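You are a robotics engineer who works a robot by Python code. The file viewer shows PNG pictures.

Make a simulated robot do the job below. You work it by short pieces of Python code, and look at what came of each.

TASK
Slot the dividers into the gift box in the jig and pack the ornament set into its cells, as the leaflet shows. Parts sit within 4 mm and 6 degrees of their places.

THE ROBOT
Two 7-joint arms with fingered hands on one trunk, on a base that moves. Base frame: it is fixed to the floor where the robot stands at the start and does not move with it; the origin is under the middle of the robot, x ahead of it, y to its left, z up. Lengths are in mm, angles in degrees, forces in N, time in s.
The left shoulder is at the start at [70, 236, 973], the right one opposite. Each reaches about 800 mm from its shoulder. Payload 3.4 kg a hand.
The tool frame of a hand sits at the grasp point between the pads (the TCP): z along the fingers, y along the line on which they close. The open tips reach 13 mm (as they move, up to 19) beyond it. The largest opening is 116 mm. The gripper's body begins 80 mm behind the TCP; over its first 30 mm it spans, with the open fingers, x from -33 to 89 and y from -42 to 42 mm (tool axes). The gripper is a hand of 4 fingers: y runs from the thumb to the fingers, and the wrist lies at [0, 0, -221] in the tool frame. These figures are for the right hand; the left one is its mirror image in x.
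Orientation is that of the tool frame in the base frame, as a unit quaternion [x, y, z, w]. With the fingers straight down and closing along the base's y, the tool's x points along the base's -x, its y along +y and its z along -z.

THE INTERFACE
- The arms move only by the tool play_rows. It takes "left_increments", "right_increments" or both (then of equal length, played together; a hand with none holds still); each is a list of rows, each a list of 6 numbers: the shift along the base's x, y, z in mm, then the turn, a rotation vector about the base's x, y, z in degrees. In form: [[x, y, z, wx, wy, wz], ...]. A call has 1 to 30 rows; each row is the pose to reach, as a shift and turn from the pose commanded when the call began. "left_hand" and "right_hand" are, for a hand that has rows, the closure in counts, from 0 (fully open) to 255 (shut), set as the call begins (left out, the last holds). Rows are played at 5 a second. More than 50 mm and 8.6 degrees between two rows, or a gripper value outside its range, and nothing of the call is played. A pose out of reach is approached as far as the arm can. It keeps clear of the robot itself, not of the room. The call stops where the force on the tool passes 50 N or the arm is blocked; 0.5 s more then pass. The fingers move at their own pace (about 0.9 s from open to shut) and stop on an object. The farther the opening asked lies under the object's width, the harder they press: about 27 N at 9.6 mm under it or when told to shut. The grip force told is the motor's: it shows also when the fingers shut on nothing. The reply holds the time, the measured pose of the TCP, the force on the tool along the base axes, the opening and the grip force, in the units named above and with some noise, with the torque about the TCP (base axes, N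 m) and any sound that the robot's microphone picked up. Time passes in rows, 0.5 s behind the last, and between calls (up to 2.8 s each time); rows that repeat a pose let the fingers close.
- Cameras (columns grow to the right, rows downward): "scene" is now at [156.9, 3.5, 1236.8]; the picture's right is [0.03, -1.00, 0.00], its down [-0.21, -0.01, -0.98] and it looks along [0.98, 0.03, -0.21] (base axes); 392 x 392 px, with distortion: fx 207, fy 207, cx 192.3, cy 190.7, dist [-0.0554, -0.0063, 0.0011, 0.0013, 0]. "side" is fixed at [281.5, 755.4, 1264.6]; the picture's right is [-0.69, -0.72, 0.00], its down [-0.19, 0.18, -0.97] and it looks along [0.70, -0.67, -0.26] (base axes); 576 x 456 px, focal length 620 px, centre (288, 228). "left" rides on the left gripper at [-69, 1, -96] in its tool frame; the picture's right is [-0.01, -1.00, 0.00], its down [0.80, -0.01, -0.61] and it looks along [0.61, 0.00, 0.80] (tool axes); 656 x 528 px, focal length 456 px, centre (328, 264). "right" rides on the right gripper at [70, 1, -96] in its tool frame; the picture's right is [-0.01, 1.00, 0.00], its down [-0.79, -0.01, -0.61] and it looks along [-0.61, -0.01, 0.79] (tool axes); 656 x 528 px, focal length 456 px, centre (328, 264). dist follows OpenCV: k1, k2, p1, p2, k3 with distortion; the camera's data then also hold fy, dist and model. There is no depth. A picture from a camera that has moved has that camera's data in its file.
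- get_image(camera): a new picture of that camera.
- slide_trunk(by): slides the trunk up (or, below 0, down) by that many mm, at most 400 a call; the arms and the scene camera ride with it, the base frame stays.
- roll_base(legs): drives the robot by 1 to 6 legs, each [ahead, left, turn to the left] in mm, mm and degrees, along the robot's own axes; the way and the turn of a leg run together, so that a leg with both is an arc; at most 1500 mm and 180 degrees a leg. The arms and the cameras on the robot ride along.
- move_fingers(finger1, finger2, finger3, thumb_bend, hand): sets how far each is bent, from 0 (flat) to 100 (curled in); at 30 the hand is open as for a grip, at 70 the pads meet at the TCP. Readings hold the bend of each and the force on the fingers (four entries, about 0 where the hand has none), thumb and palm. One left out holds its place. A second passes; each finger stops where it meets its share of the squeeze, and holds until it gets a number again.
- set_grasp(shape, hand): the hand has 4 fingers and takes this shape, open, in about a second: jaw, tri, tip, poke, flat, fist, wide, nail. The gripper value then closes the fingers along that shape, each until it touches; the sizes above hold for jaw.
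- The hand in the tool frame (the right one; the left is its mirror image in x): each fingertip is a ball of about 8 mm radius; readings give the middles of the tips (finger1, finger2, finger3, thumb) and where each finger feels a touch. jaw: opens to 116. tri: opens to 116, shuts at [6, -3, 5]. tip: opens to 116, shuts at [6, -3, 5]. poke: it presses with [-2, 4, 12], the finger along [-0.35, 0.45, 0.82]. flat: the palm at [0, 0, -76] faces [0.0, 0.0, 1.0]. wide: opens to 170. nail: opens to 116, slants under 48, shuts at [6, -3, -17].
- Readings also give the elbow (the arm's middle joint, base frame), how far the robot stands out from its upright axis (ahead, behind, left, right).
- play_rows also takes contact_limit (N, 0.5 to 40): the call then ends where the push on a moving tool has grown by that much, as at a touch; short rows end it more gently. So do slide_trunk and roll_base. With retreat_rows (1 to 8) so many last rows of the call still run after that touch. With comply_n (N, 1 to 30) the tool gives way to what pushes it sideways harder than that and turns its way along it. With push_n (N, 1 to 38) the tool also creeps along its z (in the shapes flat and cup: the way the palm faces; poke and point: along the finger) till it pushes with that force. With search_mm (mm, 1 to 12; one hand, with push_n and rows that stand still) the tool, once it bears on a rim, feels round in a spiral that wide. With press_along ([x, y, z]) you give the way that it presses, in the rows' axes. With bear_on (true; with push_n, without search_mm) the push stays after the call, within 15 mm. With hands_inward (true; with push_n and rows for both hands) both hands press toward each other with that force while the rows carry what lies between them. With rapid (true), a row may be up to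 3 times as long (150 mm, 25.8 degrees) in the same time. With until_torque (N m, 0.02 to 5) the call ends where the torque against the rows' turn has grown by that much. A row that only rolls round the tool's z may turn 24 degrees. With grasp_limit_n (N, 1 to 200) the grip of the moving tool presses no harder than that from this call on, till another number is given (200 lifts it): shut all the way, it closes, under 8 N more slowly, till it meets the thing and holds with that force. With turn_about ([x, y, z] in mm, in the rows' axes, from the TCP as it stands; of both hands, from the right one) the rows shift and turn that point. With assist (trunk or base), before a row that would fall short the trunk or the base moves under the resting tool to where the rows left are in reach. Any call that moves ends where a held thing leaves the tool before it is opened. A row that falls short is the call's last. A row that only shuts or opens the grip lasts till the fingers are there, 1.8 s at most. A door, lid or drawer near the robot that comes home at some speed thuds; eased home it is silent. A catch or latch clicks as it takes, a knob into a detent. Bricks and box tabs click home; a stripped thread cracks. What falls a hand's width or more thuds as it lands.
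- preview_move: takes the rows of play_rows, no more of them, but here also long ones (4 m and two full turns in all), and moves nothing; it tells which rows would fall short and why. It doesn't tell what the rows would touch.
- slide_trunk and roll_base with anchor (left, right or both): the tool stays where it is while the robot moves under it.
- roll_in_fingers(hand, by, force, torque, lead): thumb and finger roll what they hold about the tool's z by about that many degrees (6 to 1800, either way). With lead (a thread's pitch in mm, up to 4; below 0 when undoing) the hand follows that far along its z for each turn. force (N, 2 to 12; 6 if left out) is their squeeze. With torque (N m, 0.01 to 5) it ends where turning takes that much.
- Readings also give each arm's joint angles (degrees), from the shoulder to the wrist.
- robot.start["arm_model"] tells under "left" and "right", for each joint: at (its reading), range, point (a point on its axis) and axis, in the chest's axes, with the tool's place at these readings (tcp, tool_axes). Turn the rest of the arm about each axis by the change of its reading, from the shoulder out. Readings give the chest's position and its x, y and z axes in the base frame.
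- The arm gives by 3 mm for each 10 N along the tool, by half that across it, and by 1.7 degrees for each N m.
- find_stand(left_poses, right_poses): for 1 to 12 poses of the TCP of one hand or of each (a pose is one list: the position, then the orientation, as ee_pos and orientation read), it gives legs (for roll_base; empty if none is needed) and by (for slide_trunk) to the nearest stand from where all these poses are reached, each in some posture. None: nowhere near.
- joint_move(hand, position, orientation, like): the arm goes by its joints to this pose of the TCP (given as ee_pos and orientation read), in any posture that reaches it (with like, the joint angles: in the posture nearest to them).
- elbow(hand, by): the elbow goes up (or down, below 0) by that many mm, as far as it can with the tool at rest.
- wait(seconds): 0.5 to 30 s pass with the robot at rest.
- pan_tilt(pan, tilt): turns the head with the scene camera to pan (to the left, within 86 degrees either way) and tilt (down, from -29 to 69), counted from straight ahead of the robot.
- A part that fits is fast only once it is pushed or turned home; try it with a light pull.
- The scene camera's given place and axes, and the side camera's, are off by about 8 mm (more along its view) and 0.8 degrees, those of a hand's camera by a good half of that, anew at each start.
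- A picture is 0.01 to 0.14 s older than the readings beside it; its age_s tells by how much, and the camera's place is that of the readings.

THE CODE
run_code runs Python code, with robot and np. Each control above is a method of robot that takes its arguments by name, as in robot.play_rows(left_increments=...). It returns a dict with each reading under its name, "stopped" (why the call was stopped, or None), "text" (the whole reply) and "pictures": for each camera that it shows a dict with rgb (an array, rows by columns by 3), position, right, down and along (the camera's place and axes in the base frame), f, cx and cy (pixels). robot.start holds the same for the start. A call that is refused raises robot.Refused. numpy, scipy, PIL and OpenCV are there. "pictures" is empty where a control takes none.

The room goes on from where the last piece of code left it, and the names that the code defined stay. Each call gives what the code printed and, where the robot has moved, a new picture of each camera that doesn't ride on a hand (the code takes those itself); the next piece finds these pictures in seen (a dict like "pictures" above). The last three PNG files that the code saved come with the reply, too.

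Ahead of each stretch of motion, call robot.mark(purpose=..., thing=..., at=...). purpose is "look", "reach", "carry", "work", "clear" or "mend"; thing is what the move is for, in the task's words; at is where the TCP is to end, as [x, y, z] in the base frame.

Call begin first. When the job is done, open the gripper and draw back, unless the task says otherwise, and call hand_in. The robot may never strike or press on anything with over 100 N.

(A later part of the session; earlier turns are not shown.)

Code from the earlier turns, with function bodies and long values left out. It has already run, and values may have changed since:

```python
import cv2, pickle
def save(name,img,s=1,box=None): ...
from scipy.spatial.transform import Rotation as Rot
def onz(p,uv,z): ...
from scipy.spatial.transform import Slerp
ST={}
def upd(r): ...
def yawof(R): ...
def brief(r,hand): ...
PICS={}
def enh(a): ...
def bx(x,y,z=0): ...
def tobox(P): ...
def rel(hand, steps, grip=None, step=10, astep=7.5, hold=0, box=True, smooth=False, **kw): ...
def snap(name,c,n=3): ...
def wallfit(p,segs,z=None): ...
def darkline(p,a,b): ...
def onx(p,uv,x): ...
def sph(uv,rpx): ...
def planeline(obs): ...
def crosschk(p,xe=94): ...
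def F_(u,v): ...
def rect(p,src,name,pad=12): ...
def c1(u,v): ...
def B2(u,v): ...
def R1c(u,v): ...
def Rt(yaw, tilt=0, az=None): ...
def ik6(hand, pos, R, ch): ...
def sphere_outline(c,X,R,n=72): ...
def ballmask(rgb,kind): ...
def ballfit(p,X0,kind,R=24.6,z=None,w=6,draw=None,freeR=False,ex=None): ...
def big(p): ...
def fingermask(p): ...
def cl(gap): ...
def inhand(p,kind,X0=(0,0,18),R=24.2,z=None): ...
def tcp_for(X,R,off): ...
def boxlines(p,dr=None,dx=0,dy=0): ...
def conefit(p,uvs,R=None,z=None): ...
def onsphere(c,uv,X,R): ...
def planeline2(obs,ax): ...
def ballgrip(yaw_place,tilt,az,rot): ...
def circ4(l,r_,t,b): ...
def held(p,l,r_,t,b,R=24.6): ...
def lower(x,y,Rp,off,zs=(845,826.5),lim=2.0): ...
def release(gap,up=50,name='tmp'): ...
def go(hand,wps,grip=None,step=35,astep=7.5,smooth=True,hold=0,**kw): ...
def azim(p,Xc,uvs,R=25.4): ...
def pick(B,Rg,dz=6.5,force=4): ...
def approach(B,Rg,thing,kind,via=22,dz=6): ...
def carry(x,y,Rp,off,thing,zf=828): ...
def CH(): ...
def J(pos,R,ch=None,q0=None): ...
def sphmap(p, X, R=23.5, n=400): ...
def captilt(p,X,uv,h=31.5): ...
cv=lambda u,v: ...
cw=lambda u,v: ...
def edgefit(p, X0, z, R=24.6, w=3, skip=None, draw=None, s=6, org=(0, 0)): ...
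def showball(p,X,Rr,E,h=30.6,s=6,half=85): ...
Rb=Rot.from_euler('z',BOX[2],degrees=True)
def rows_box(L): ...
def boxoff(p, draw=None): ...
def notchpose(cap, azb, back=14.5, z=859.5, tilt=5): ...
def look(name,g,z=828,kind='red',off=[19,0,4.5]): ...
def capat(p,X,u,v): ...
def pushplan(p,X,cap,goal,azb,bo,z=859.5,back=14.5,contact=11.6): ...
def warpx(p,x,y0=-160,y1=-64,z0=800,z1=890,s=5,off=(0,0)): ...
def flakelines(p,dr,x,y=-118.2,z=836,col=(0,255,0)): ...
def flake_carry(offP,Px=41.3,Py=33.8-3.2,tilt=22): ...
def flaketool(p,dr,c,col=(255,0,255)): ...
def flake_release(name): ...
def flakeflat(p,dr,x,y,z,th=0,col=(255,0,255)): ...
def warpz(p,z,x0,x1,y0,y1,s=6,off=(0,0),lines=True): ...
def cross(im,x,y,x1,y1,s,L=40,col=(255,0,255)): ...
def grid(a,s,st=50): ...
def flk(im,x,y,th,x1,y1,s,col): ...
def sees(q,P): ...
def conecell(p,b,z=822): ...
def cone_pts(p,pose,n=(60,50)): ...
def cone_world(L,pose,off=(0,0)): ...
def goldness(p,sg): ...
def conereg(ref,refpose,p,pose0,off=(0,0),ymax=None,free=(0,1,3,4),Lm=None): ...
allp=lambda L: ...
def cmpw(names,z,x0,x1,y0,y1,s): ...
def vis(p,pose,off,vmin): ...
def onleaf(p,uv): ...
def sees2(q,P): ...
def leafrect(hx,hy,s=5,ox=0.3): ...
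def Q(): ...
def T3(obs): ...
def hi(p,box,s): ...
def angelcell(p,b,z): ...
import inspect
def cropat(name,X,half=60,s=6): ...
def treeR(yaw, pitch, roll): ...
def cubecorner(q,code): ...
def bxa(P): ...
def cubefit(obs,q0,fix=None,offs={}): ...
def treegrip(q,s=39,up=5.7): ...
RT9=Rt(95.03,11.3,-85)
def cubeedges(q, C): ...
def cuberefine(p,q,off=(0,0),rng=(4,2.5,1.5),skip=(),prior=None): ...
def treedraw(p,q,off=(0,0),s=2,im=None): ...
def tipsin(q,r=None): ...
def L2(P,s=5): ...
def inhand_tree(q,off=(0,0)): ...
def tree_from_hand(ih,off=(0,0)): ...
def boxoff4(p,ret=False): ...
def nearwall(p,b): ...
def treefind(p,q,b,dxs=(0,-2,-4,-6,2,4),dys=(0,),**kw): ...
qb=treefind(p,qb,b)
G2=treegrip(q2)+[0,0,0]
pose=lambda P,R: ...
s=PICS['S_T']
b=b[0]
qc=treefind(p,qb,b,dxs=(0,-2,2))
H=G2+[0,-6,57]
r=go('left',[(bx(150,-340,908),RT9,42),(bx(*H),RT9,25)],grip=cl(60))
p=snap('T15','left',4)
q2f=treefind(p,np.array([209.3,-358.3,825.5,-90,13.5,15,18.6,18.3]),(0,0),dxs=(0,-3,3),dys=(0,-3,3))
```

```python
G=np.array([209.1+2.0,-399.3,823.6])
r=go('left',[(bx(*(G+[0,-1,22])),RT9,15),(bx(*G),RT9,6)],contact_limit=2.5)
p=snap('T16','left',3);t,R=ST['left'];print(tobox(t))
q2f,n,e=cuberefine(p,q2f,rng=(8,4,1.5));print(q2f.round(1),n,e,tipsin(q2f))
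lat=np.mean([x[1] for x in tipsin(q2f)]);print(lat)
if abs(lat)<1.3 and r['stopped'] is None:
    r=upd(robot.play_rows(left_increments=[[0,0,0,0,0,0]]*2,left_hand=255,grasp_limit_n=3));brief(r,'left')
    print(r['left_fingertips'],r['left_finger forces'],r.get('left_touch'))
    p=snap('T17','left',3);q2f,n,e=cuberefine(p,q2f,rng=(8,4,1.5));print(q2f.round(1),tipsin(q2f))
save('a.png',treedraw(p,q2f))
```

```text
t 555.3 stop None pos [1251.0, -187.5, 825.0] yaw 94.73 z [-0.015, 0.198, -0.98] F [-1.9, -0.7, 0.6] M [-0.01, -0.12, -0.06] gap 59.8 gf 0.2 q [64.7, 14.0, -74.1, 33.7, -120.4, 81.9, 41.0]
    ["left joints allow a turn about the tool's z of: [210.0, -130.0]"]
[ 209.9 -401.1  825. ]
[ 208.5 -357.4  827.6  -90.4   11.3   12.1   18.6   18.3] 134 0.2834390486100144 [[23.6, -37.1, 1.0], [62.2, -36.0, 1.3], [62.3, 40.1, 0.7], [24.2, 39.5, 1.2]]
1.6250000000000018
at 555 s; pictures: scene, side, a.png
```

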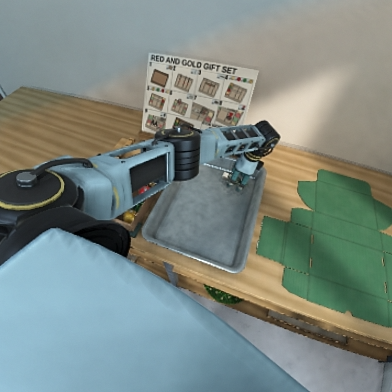

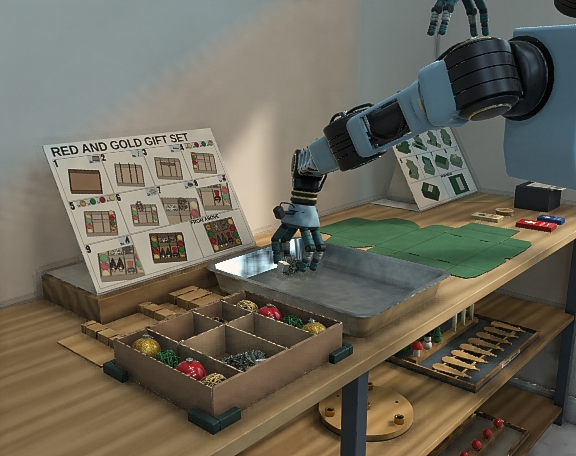

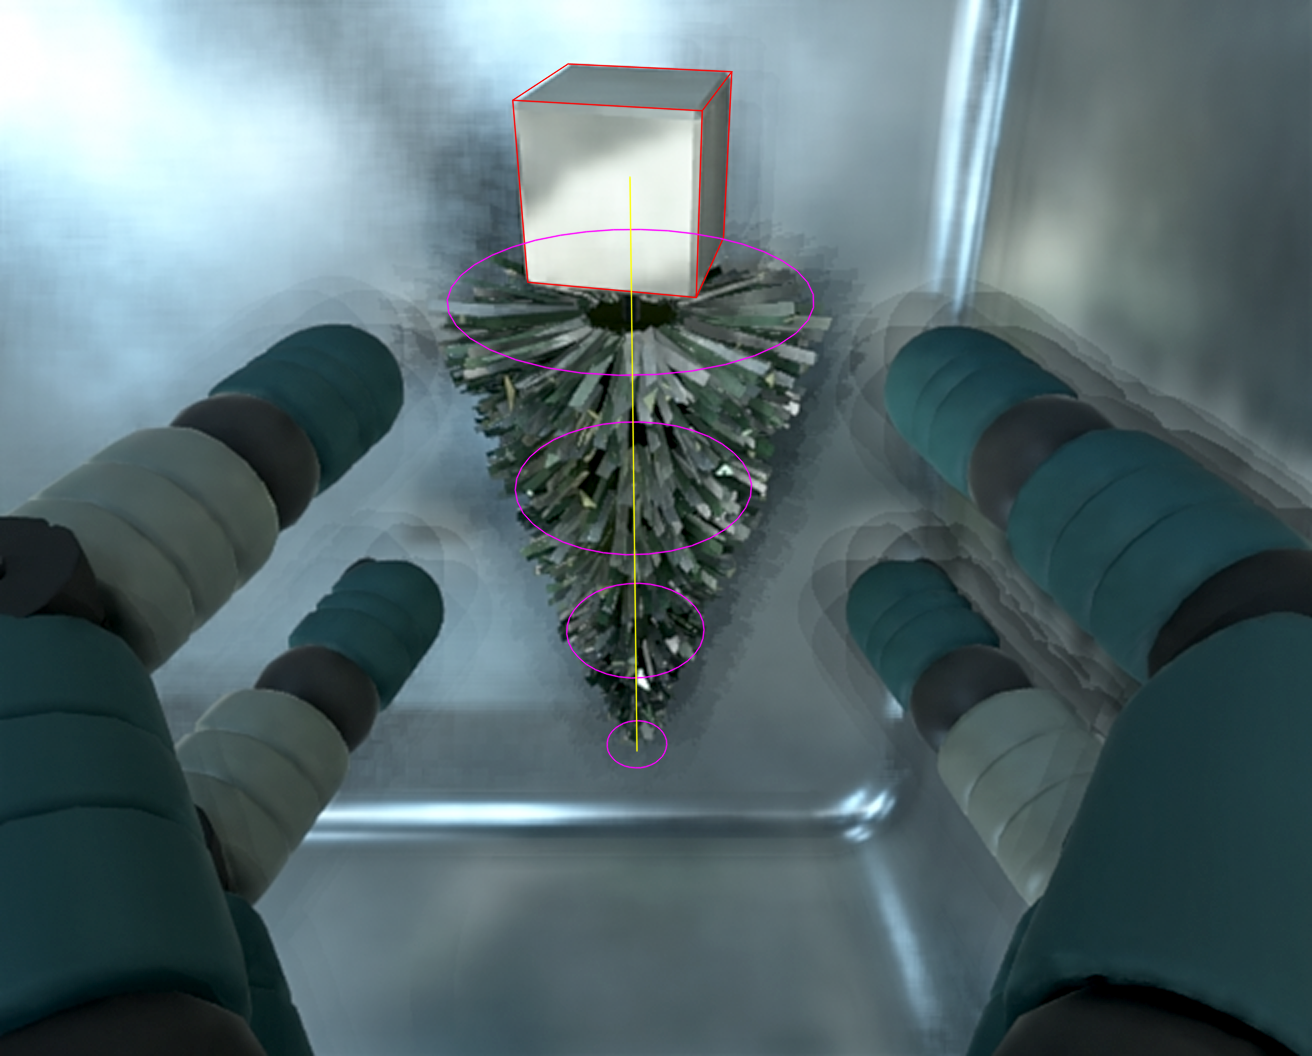

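```python
r=rel('left',[(-1.8,0.5,-0.8)],step=3,hold=1,grip=cl(54))
p=snap('T17','left',2);q2f,n,e=cuberefine(p,q2f,rng=(8,4,1.5));print(q2f.round(1),tipsin(q2f))
lat=np.mean([x[1] for x in tipsin(q2f)]);print(lat)
if abs(lat)<1.5:
    r=upd(robot.play_rows(left_increments=[[0,0,0,0,0,0]]*2,left_hand=255,grasp_limit_n=3));brief(r,'left')
    print(r['left_fingertips'],r['left_finger forces'],r.get('left_touch'))
    p=snap('T18','left',3);q2f,n,e=cuberefine(p,q2f,rng=(8,4,1.5));print(q2f.round(1),tipsin(q2f))
save('a.png',treedraw(p,q2f))
```

```text
t 556.4 stop None pos [1250.6, -186.1, 822.7] yaw 94.96 z [-0.018, 0.198, -0.98] F [0.1, -0.3, 0.0] M [-0.01, 0.01, 0.0] gap 54.7 gf 0.1 q [64.4, 14.1, -74.1, 34.0, -120.5, 81.9, 41.3]
    ["left joints allow a turn about the tool's z of: [210.0, -130.0]"]
   box [ 209.8 -400.   822.7]
[ 209.5 -356.3  826.6  -92.1   11.4   10.8   18.6   18.3] [[26.4, -35.1, -0.1], [64.8, -31.7, 0.9], [62.4, 37.0, -0.9], [24.1, 37.0, 0.6]]
1.8000000000000007
at 556 s; pictures: scene, side, a.png
```

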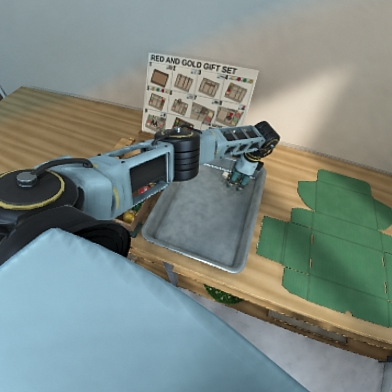

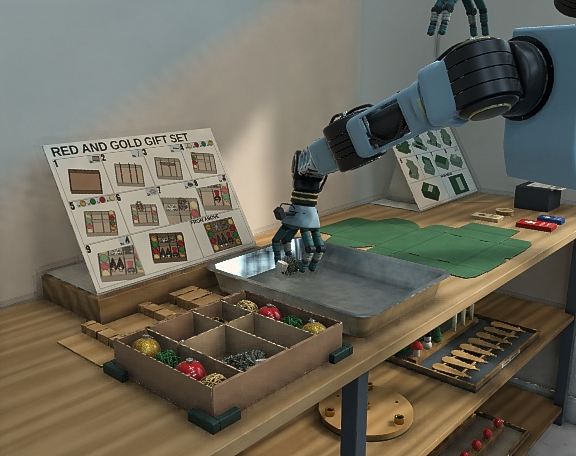

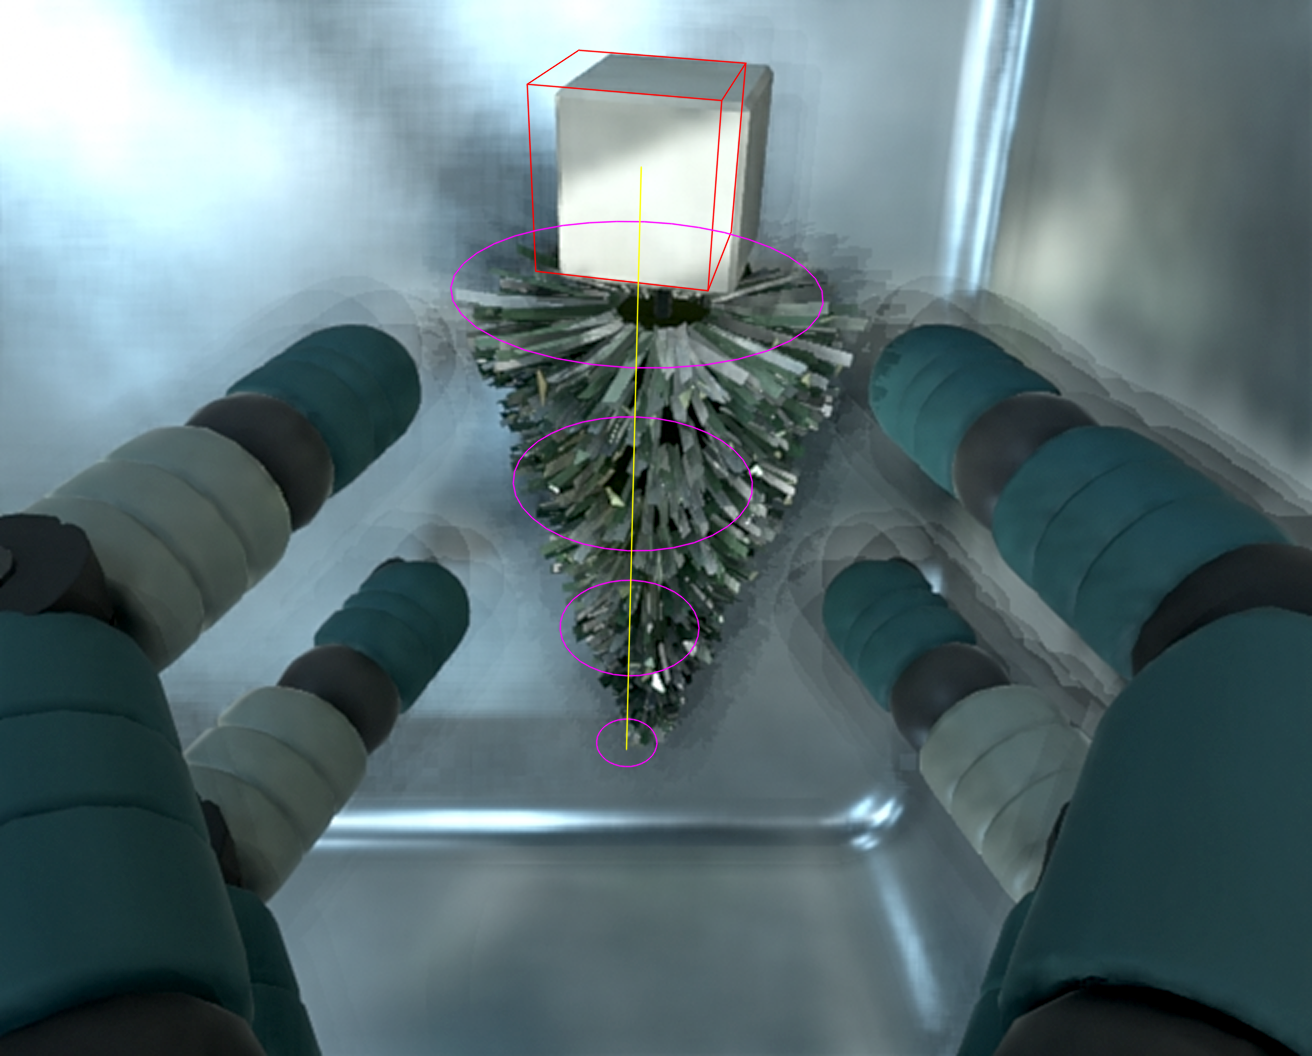

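```python
p=PICS['T17'];q2f=treefind(p,np.array([212,-357.4,826.5,-90,12.8,13.5,18.6,18.3]),(0,0),dxs=(0,-1,1),dys=(0,-1,1));print(tipsin(q2f),np.mean([x[1] for x in tipsin(q2f)]))
save('a.png',treedraw(p,q2f))
```

```text
[ 212.4 -356.5  827.2  -91.7   11.3   12.2   18.6   18.3] 123 0.27
[[26.2, -38.2, -0.8], [64.5, -35.1, 0.2], [62.7, 33.7, -1.6], [24.3, 33.9, -0.1]] -1.4250000000000025
at 556 s; pictures: a.png
```

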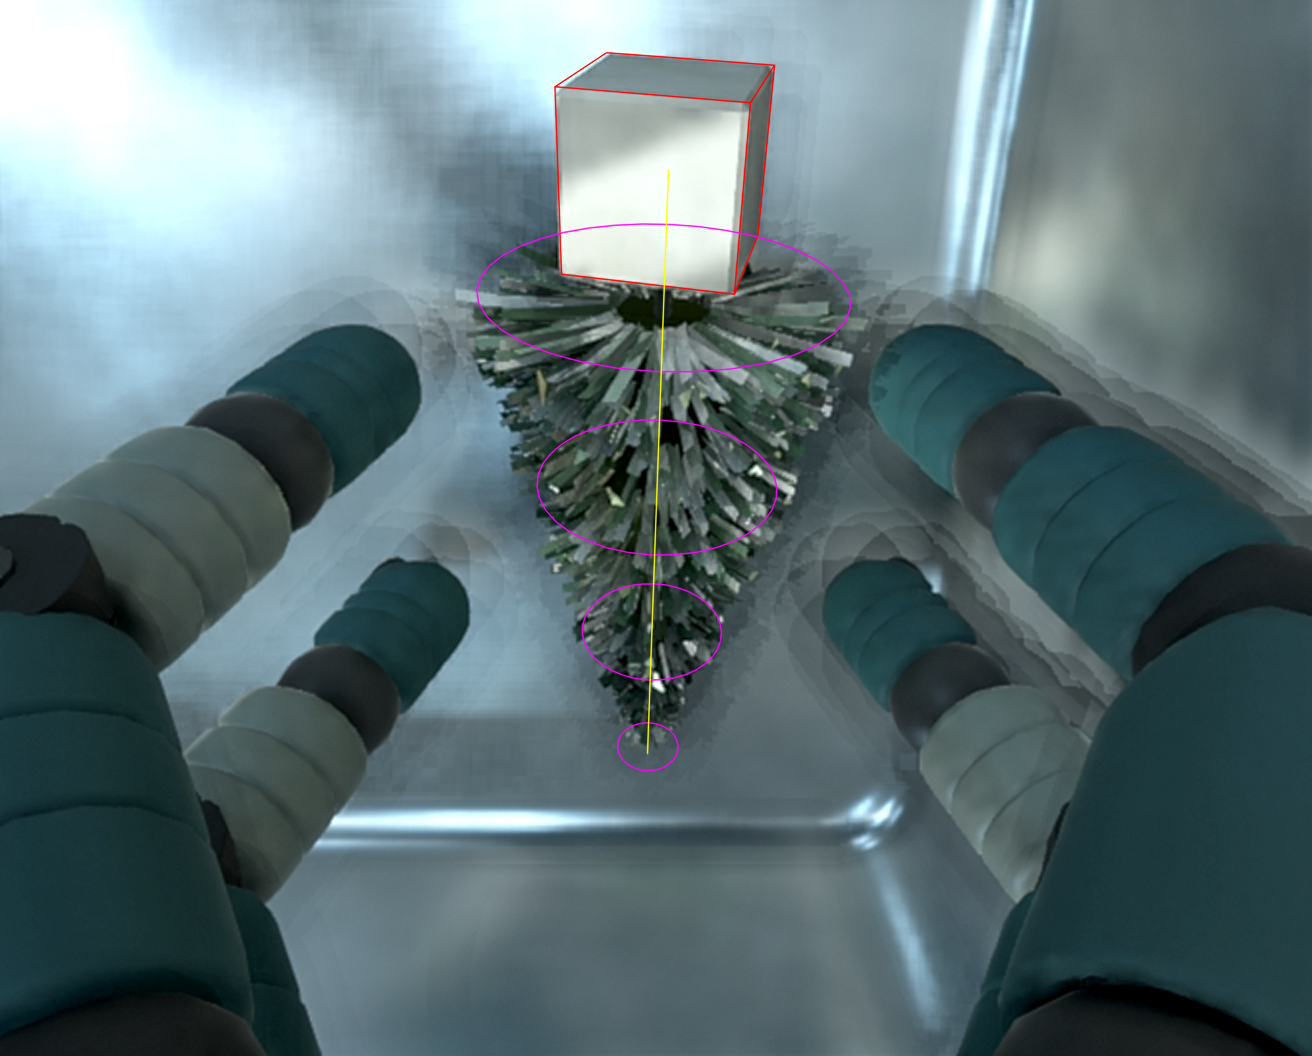

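```python
Q2rest=q2f.copy()
r=upd(robot.play_rows(left_increments=rows_box([(0.8,0,0),(0.8,0,0)]),left_hand=255,grasp_limit_n=3));brief(r,'left')
print(r['left_fingertips'],r['left_finger forces'],r.get('left_touch'))
p=snap('T18','left',3);q2f=treefind(p,q2f,(0,0),dxs=(0,-2,2,-4),dys=(0,));print(tipsin(q2f))
save('a.png',treedraw(p,q2f))
```

```text
t 558.3 stop None pos [1250.6, -186.2, 822.9] yaw 94.96 z [-0.018, 0.198, -0.98] F [0.2, 0.5, -0.4] M [0.01, 0.0, -0.02] gap 25.0 gf 2.7 q [64.5, 14.1, -74.1, 34.0, -120.4, 81.9, 41.3]
    ["left joints allow a turn about the tool's z of: [210.0, -130.0]"]
[[-18.8, 24.6, 4.6], [19.5, 16.0, 4.9], [19.7, -15.2, 4.9], [-19.1, -22.8, 5.0]] [2.5, 2.2, 2.3, 0.0, 2.4, 0.0] [[-20.0, 18.4, 6.5], [17.0, 10.0, 5.9], [16.9, -9.4, 5.9], [-19.8, -17.4, 6.2]]
[ 208.2 -355.7  827.4  -88.9   11.3   12.6   18.6   18.3] 139 0.24
[[26.1, -23.7, -0.1], [64.6, -15.8, -0.4], [65.4, 15.4, -0.3], [26.7, 23.7, -0.3]]
at 558 s; pictures: scene, side, a.png
```

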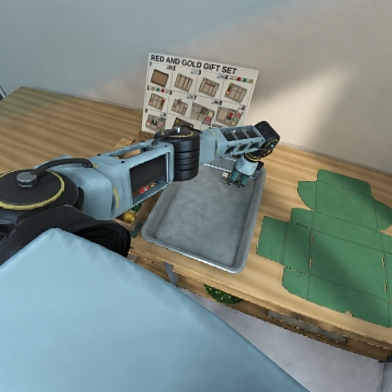

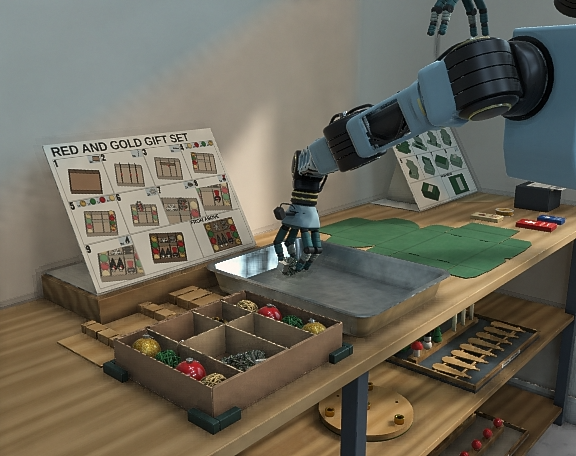

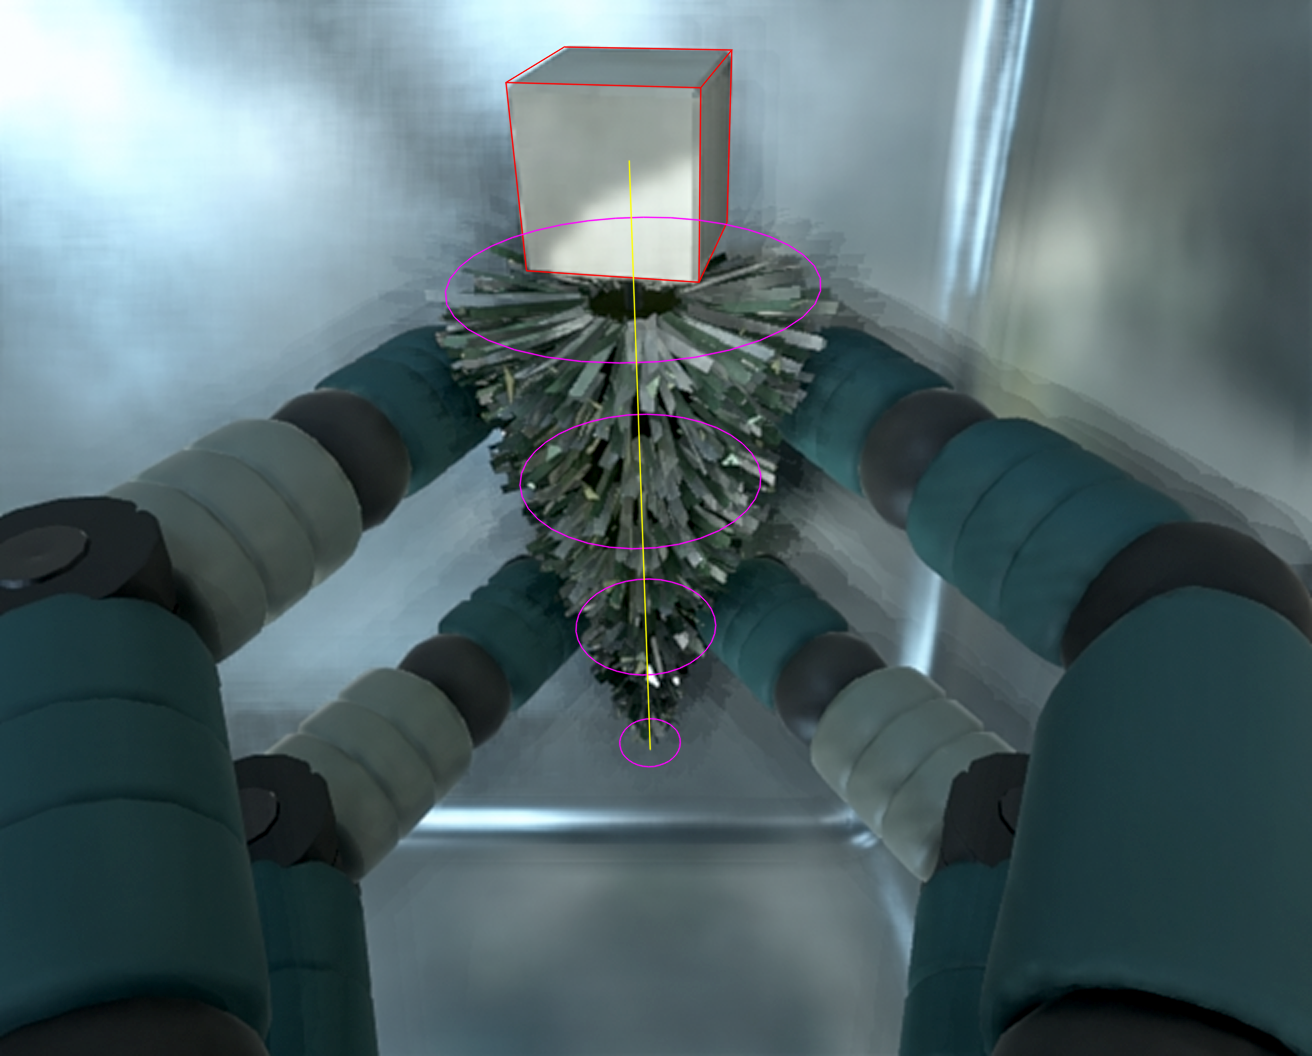

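```python
IH=inhand_tree(q2f);Z0=q2f[2];print(IH[0],IH[1].as_euler('ZYX',degrees=True))
Rplace=Rb*treeR(0,Q2rest[4],Q2rest[5])*IH[1].inv()
tp=bx(-80.9+1.5,56.5-2.8,Z0+63)-Rplace.apply(IH[0]);print(tobox(tp),Rplace.as_matrix()[:,2],yawof(Rplace),J(tp,Rplace))
robot.mark(purpose='carry',thing='tree',at=(tp-[0,0,13]).tolist())
t,R=ST['left'];Rm=Slerp([0,1],Rot.concatenate([R,Rplace]))
r=go('left',[(t+[0,0,8],R,4),(t+[-2,0,35],R,12),(bx(192,-378,903),Rm(.08),25),(bx(70,-140,914),Rm(.62),38),(tp+[6,-10,15],Rplace,28),(tp,Rplace,8)])
print(r['left_fingertips'],r['left_finger forces'])
p=snap('T19','left',4);b=boxoff(p);print(b,boxoff4(p));b=b[0]
qh=treefind(p,tree_from_hand(IH,b),b,dxs=(0,),dys=(0,-1.5,1.5));print(tree_from_hand(IH,b).round(1))
im=treedraw(p,qh,off=b);qr=treefind(p,np.array([-80.9,10.8,826,0,12.5,13,18.6,18.3]),b,dxs=(0,-2,2),dys=(0,-1.5,1.5));im=treedraw(p,qr,off=b,im=im)
save('a.png',im)
```

```text
[-45.4   1.5   4.6] [  -1.1    0.  -167.6]
[-34.   54.3 886. ] [-0.2 -0.  -1. ] -176.12721642314125 (array([ 60., 110., -96.,  95., -81.,  66.,  91.]), np.float64(0.0))
t 564.4 stop None pos [968.5, 245.9, 886.6] yaw -176.12 z [-0.2, -0.021, -0.979] F [0.1, -0.8, 1.2] M [0.01, -0.01, -0.06] gap 25.7 gf 2.7 q [34.8, 110.4, -79.2, 95.9, -72.6, 59.0, 89.6]
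    ["left joints allow a turn about the tool's z of: [260.0, -80.0]"]
[[-19.0, 24.0, 5.4], [19.3, 14.9, 4.7], [19.7, -15.2, 4.9], [-18.6, -21.3, 3.3]] [2.0, 2.2, 1.9, 0.0, 2.1, 0.0]
(array([ 3.2, -2.5,  0.2]), 37, 11) (array([ 2. , -2.3,  0. ,  1.3]), Counter({81: 41, -13.4: 27, 30.8: 18}))
[-82.4  56.3 890.1   0.3  14.   13.2  18.6  18.3] 130 0.23
[-81.8  56.3 891.    0.1  11.5  12.3  18.6  18.3]
[-82.1  11.3 827.    2.3  11.4  11.4  18.6  18.3] 99 0.2
at 564 s; pictures: scene, side, a.png
```

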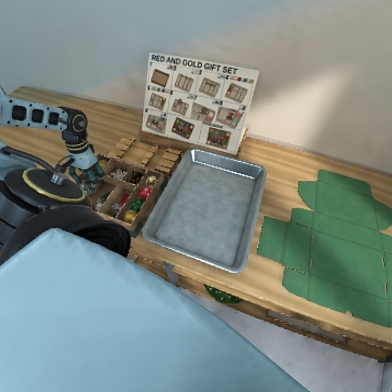

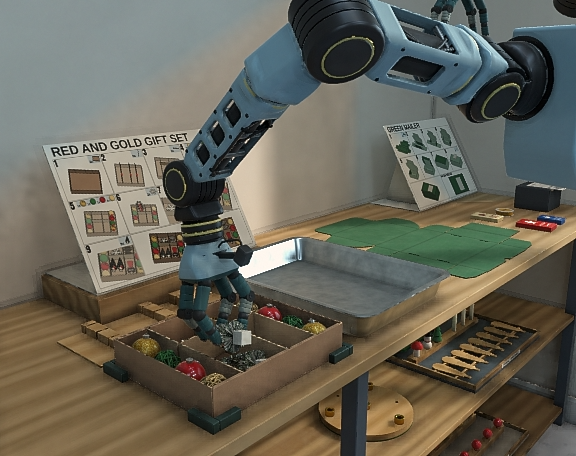

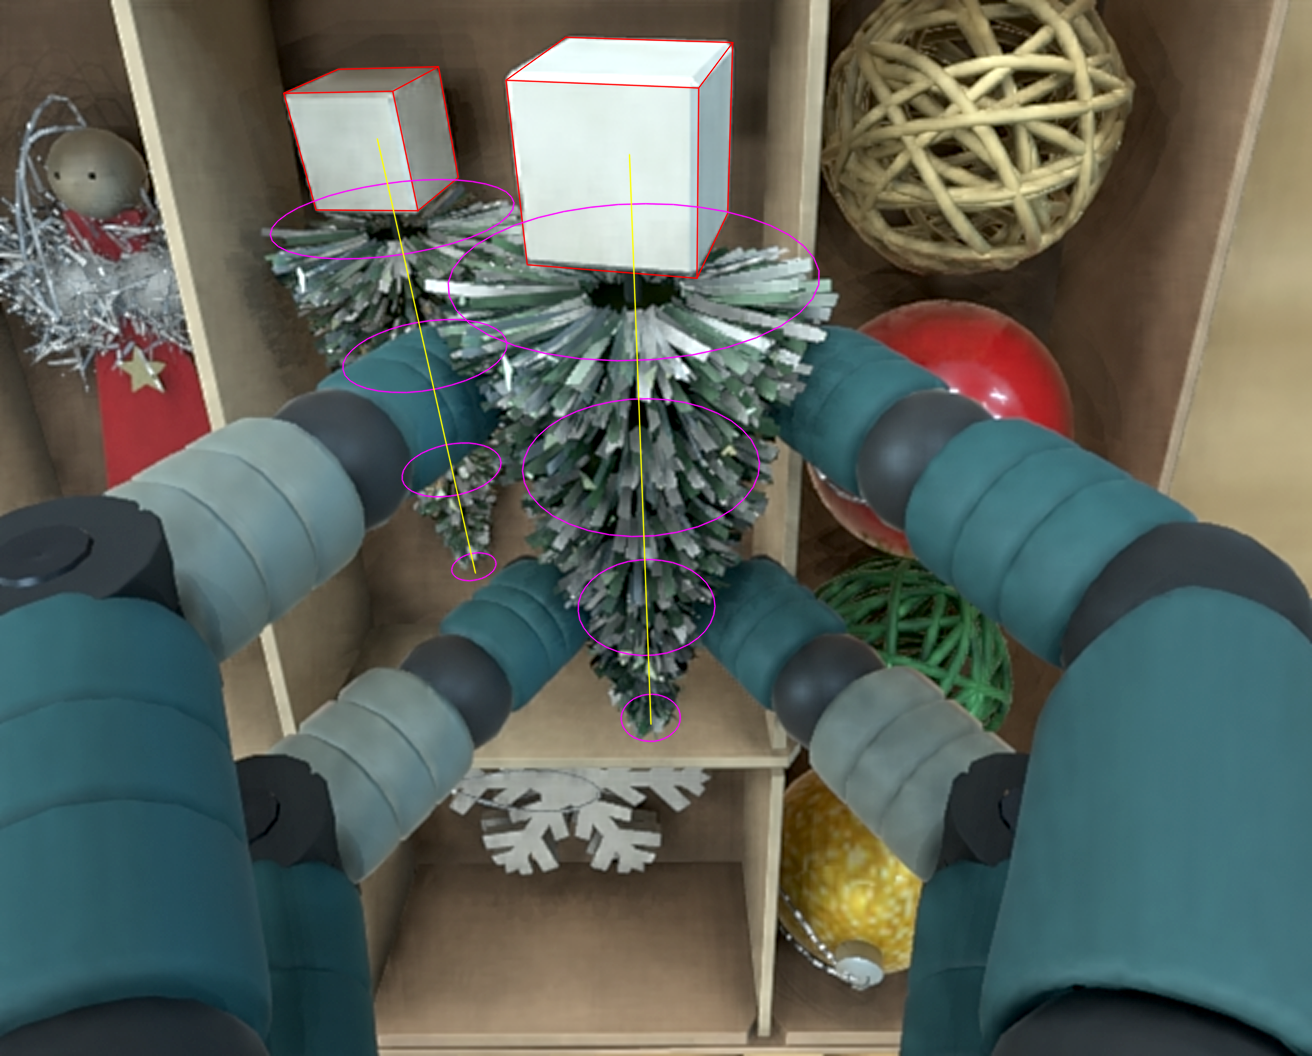

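```python
r=rel('left',[(-0.3,0.2,-13.2)],step=4,contact_limit=1.8)
p=snap('T20','left',4);b=boxoff(p);b4=boxoff4(p);print(b,b4);b=b[0]
qh=treefind(p,tree_from_hand(IH,b),b,dxs=(0,),dys=(0,-1.5,1.5))
qr=treefind(p,qr,b,dxs=(0,-2,2),dys=(0,))
t,R=ST['left'];tz=[ (tobox(t+R.apply(x))-[*b[:2],0]).round(1) for x in r['left_fingertips']];print(tz,r['left_finger forces'])
save('b.png',treedraw(p,qh,off=b))
if abs(qh[0]-qr[0]+.5)<1.8 and abs(qh[1]-56.5)<1.2 and tz[2][2]>863.3:
    robot.mark(purpose='clear',thing='tree',at=(t+[0,0,20]).tolist())
    r=upd(robot.play_rows(left_increments=[[0,0,0,0,0,0],[0,0,0,0,0,0],[0,0,6,0,0,0],[0,0,18,0,0,0]],left_hand=cl(50),grasp_limit_n=20));brief(r,'left')
    p=snap('T21','left',4);b=boxoff(p);print(b,boxoff4(p));b=b[0]
    ql=treefind(p,np.array([-80.9,56.5,826.5,0,12.5,13,18.6,18.3]),b,dxs=(0,-3,3,6,9,12),dys=(0,-2,2));qr=treefind(p,qr,b,dxs=(0,-2,2))
    save('a.png',treedraw(p,qr,off=b,im=treedraw(p,ql,off=b)))
```

```text
t 565.7 stop None pos [967.0, 244.5, 871.7] yaw -176.12 z [-0.2, -0.021, -0.979] F [0.6, 0.2, -0.4] M [-0.01, 0.02, -0.02] gap 25.7 gf 3.1 q [34.1, 108.5, -80.0, 94.7, -72.9, 57.5, 89.9]
    ["left joints allow a turn about the tool's z of: [260.0, -80.0]"]
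   box [-34.9  53.8 871.7]
(array([ 1. , -2.7,  0.1]), 34, 10) (array([ 0.1, -2.7, -0.1,  0.8]), Counter({81: 40, -13.4: 23, 30.8: 21}))
[-81.5  55.1 876.1   0.2  14.1  13.2  18.6  18.3] 133 0.24
[-81.6  11.3 826.4   2.7  11.3  11.3  18.6  18.3] 107 0.19
[array([-55.6,  32.2, 871.1]), array([-17.8,  40.6, 864. ]), array([-17. ,  70.7, 863.6]), array([-54.1,  77.4, 872.8])] [2.2, 2.1, 1.8, 0.1, 2.3, 0.0]
at 566 s; pictures: scene, side, b.png
```

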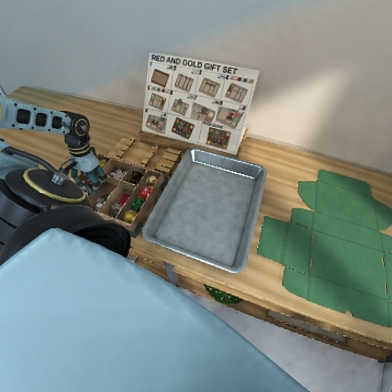

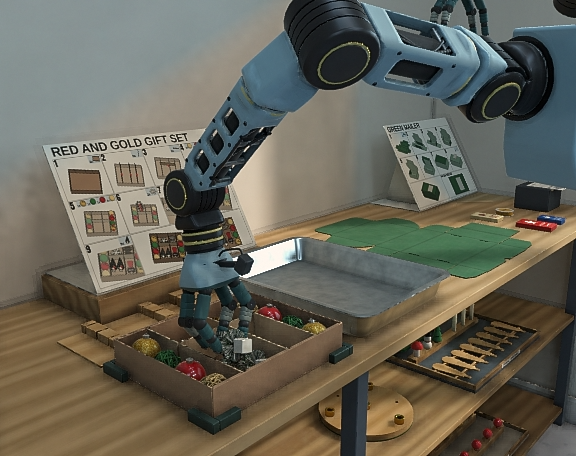

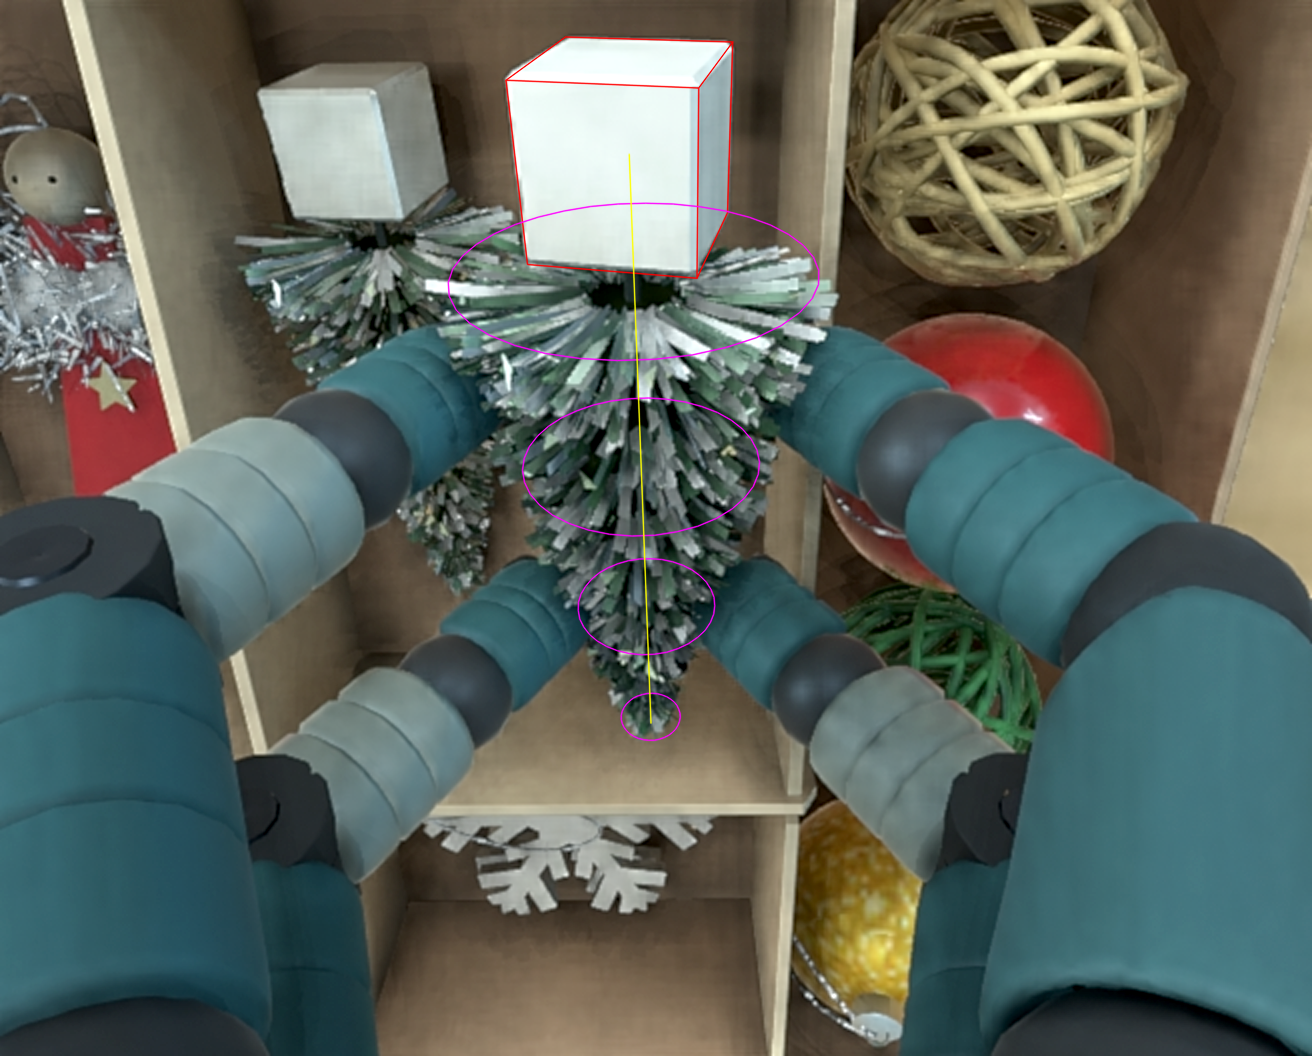

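```python
r=rel('left',[(-1.0,1.5,0.6)],step=3,hold=1)
p=snap('T20b','left',3);b=boxoff(p);print(b);b=b[0]
qh=treefind(p,tree_from_hand(IH,b),b,dxs=(0,),dys=(0,-1.5,1.5))
qr=treefind(p,qr,b,dxs=(0,-2,2),dys=(0,))
t,R=ST['left'];tz=[ (tobox(t+R.apply(x))-[*b[:2],0]).round(1) for x in r['left_fingertips']];print(tz,r['left_finger forces'])
save('b.png',treedraw(p,qh,off=b))
if abs(qh[0]-qr[0]+.8)<2.0 and abs(qh[1]-56.5)<1.6 and tz[2][2]>863.2:
    robot.mark(purpose='clear',thing='tree',at=(t+[0,0,20]).tolist())
    r=upd(robot.play_rows(left_increments=[[0,0,0,0,0,0],[0,0,0,0,0,0],[0,0,6,0,0,0],[0,0,18,0,0,0]],left_hand=cl(50),grasp_limit_n=20));brief(r,'left')
    p=snap('T21','left',4);b=boxoff(p);print(b,boxoff4(p));b=b[0]
    ql=treefind(p,np.array([-80.9,56.5,826.5,0,12.5,13,18.6,18.3]),b,dxs=(0,-3,3,6,9,12),dys=(0,-2,2));qr=treefind(p,qr,b,dxs=(0,-2,2))
    save('a.png',treedraw(p,qr,off=b,im=treedraw(p,ql,off=b)))
```

```text
t 566.4 stop None pos [966.7, 246.5, 873.9] yaw -176.24 z [-0.2, -0.021, -0.979] F [0.3, -0.3, 0.4] M [0.04, -0.01, 0.01] gap 25.7 gf 2.8 q [34.1, 108.9, -80.2, 94.8, -72.7, 57.3, 89.6]
    ["left joints allow a turn about the tool's z of: [260.0, -80.0]"]
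   box [-35.1  55.8 873.9]
(array([ 1.8, -2.7,  0. ]), 33, 10)
[-83.1  56.5 874.9   0.5  14.3  16.   18.6  18.3] 138 0.25
[-81.7  11.3 826.5   1.9  11.3  11.3  18.6  18.3] 104 0.21
[array([-57.2,  33.6, 872.4]), array([-19.3,  42. , 865.4]), array([-18.4,  72. , 864.9]), array([-55.5,  78.9, 874.1])] [2.1, 2.1, 1.9, 0.0, 2.2, 0.0]
t 568.6 stop None pos [967.8, 244.1, 892.5] yaw -176.24 z [-0.199, -0.021, -0.98] F [0.7, -0.7, 0.8] M [-0.01, 0.05, -0.02] gap 49.7 gf 0.0 q [34.5, 111.3, -78.4, 96.6, -72.3, 59.5, 89.7]
    ["left joints allow a turn about the tool's z of: [260.0, -80.0]"]
(array([ 2.8, -3.4, -0.1]), 42, 15) (array([ 1.2, -3.6, -0.1,  2. ]), Counter({81: 61, -13.4: 40, 30.8: 27}))
[-79.1  56.9 827.7  -1.9  11.5  12.   18.6  18.3] 86 0.25
[-82.3  11.2 828.    2.8  11.6  11.4  18.6  18.3] 86 0.24
at 569 s; pictures: scene, side, b.png, a.png
```

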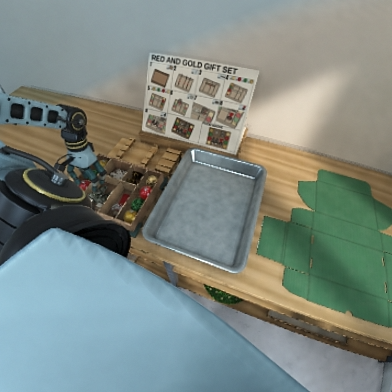

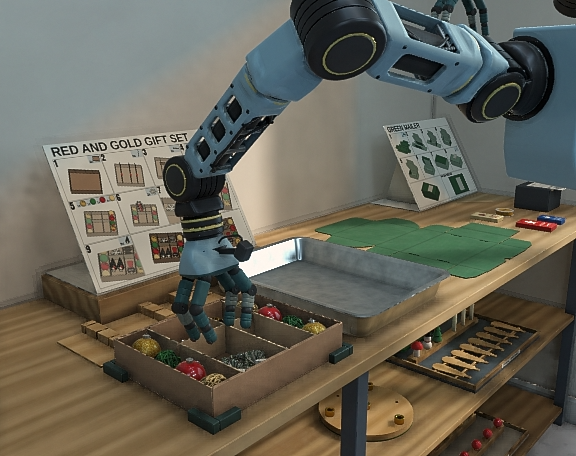

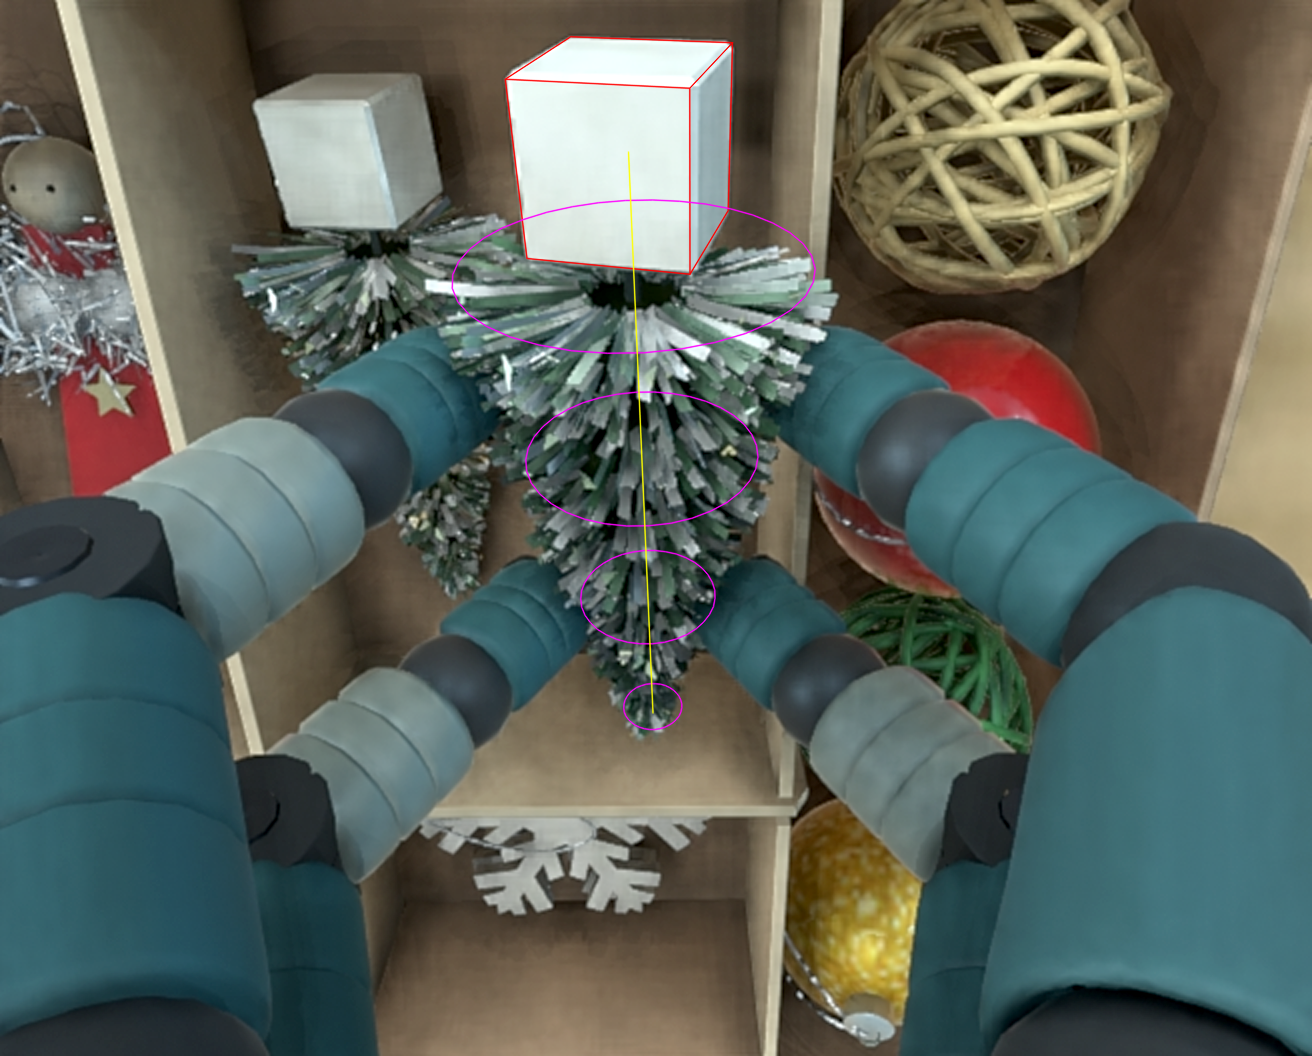

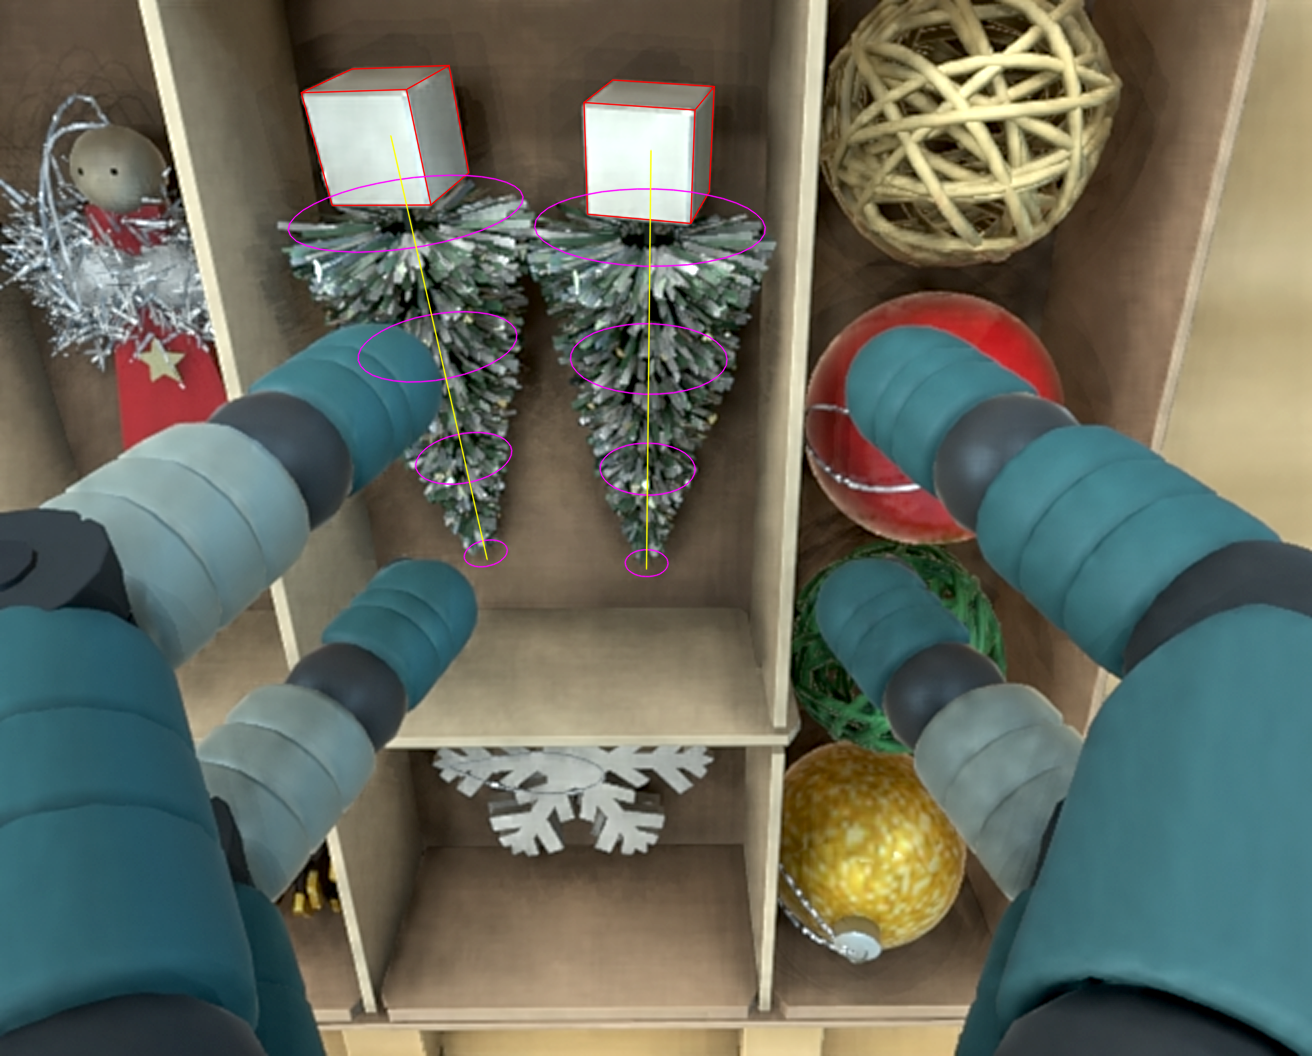

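```python
ims=[]
for n,g in [('T14',(-83,-112.5)),('A25',(-83,-112.5)),('T14',(28.5,-112)),('T21',(-26.7,112.4)),('T21',(81.3,112.4)),('T13',(28.5,-112))]:
    p=PICS[n];b=boxoff(p)[0];b4=boxoff4(p)[0]
    X,Rr,E=edgefit(p,bx(g[0]+b[0],g[1]+b[1],828),828,w=5);print(n,'b',b.round(1),b4,'ball',(tobox(X)[:2]-b[:2]).round(1),round(Rr,2))
    im,o=showball(p,X,Rr,E,s=3,half=80);ims.append(im);p['o_%d'%g[0]]=o;p['X_%d'%g[0]]=X;print(o)
save('a.png',np.vstack([np.hstack(ims[:3]),np.hstack(ims[3:])]))
p=PICS['T14'];b=boxoff(p)[0]
im=enh(warpz(p,855,-125,60,-155,-65,s=7,off=b[:2]));
for y in(-80,-140.5):cv2.line(im,(int((-65-y)*7),0),(int((-65-y)*7),2000),(0,255,255),1)
for x in(-108,30.8):cv2.line(im,(0,int((60-x)*7)),(2000,int((60-x)*7)),(0,255,255),1)
save('b.png',im)
```

```text
T14 b [ 0.8 -2.6  0. ] [ 0.7 -2.6 -0.   0.2] ball [ -83.4 -113.6] 24.16
(193, 105)
A25 b [ 0.9 -2.5  0. ] [ 0.8 -2.4  0.   0.2] ball [ -80.7 -110.5] 23.96
(134, 219)
T14 b [ 0.8 -2.6  0. ] [ 0.7 -2.6 -0.   0.2] ball [  27.2 -113.3] 24.62
(452, 107)
T21 b [ 2.8 -3.4 -0.1] [ 1.2 -3.6 -0.1  2. ] ball [-28.4 111.4] 24.87
(383, 129)
T21 b [ 2.8 -3.4 -0.1] [ 1.2 -3.6 -0.1  2. ] ball [ 83.2 110.4] 23.49
(357, 340)
T13 b [ 0.4 -3.4 -0.2] [-0.2 -2.3 -0.1  1.1] ball [  26.7 -113.5] 24.75
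(388, 286)
at 569 s; pictures: a.png, b.png
```

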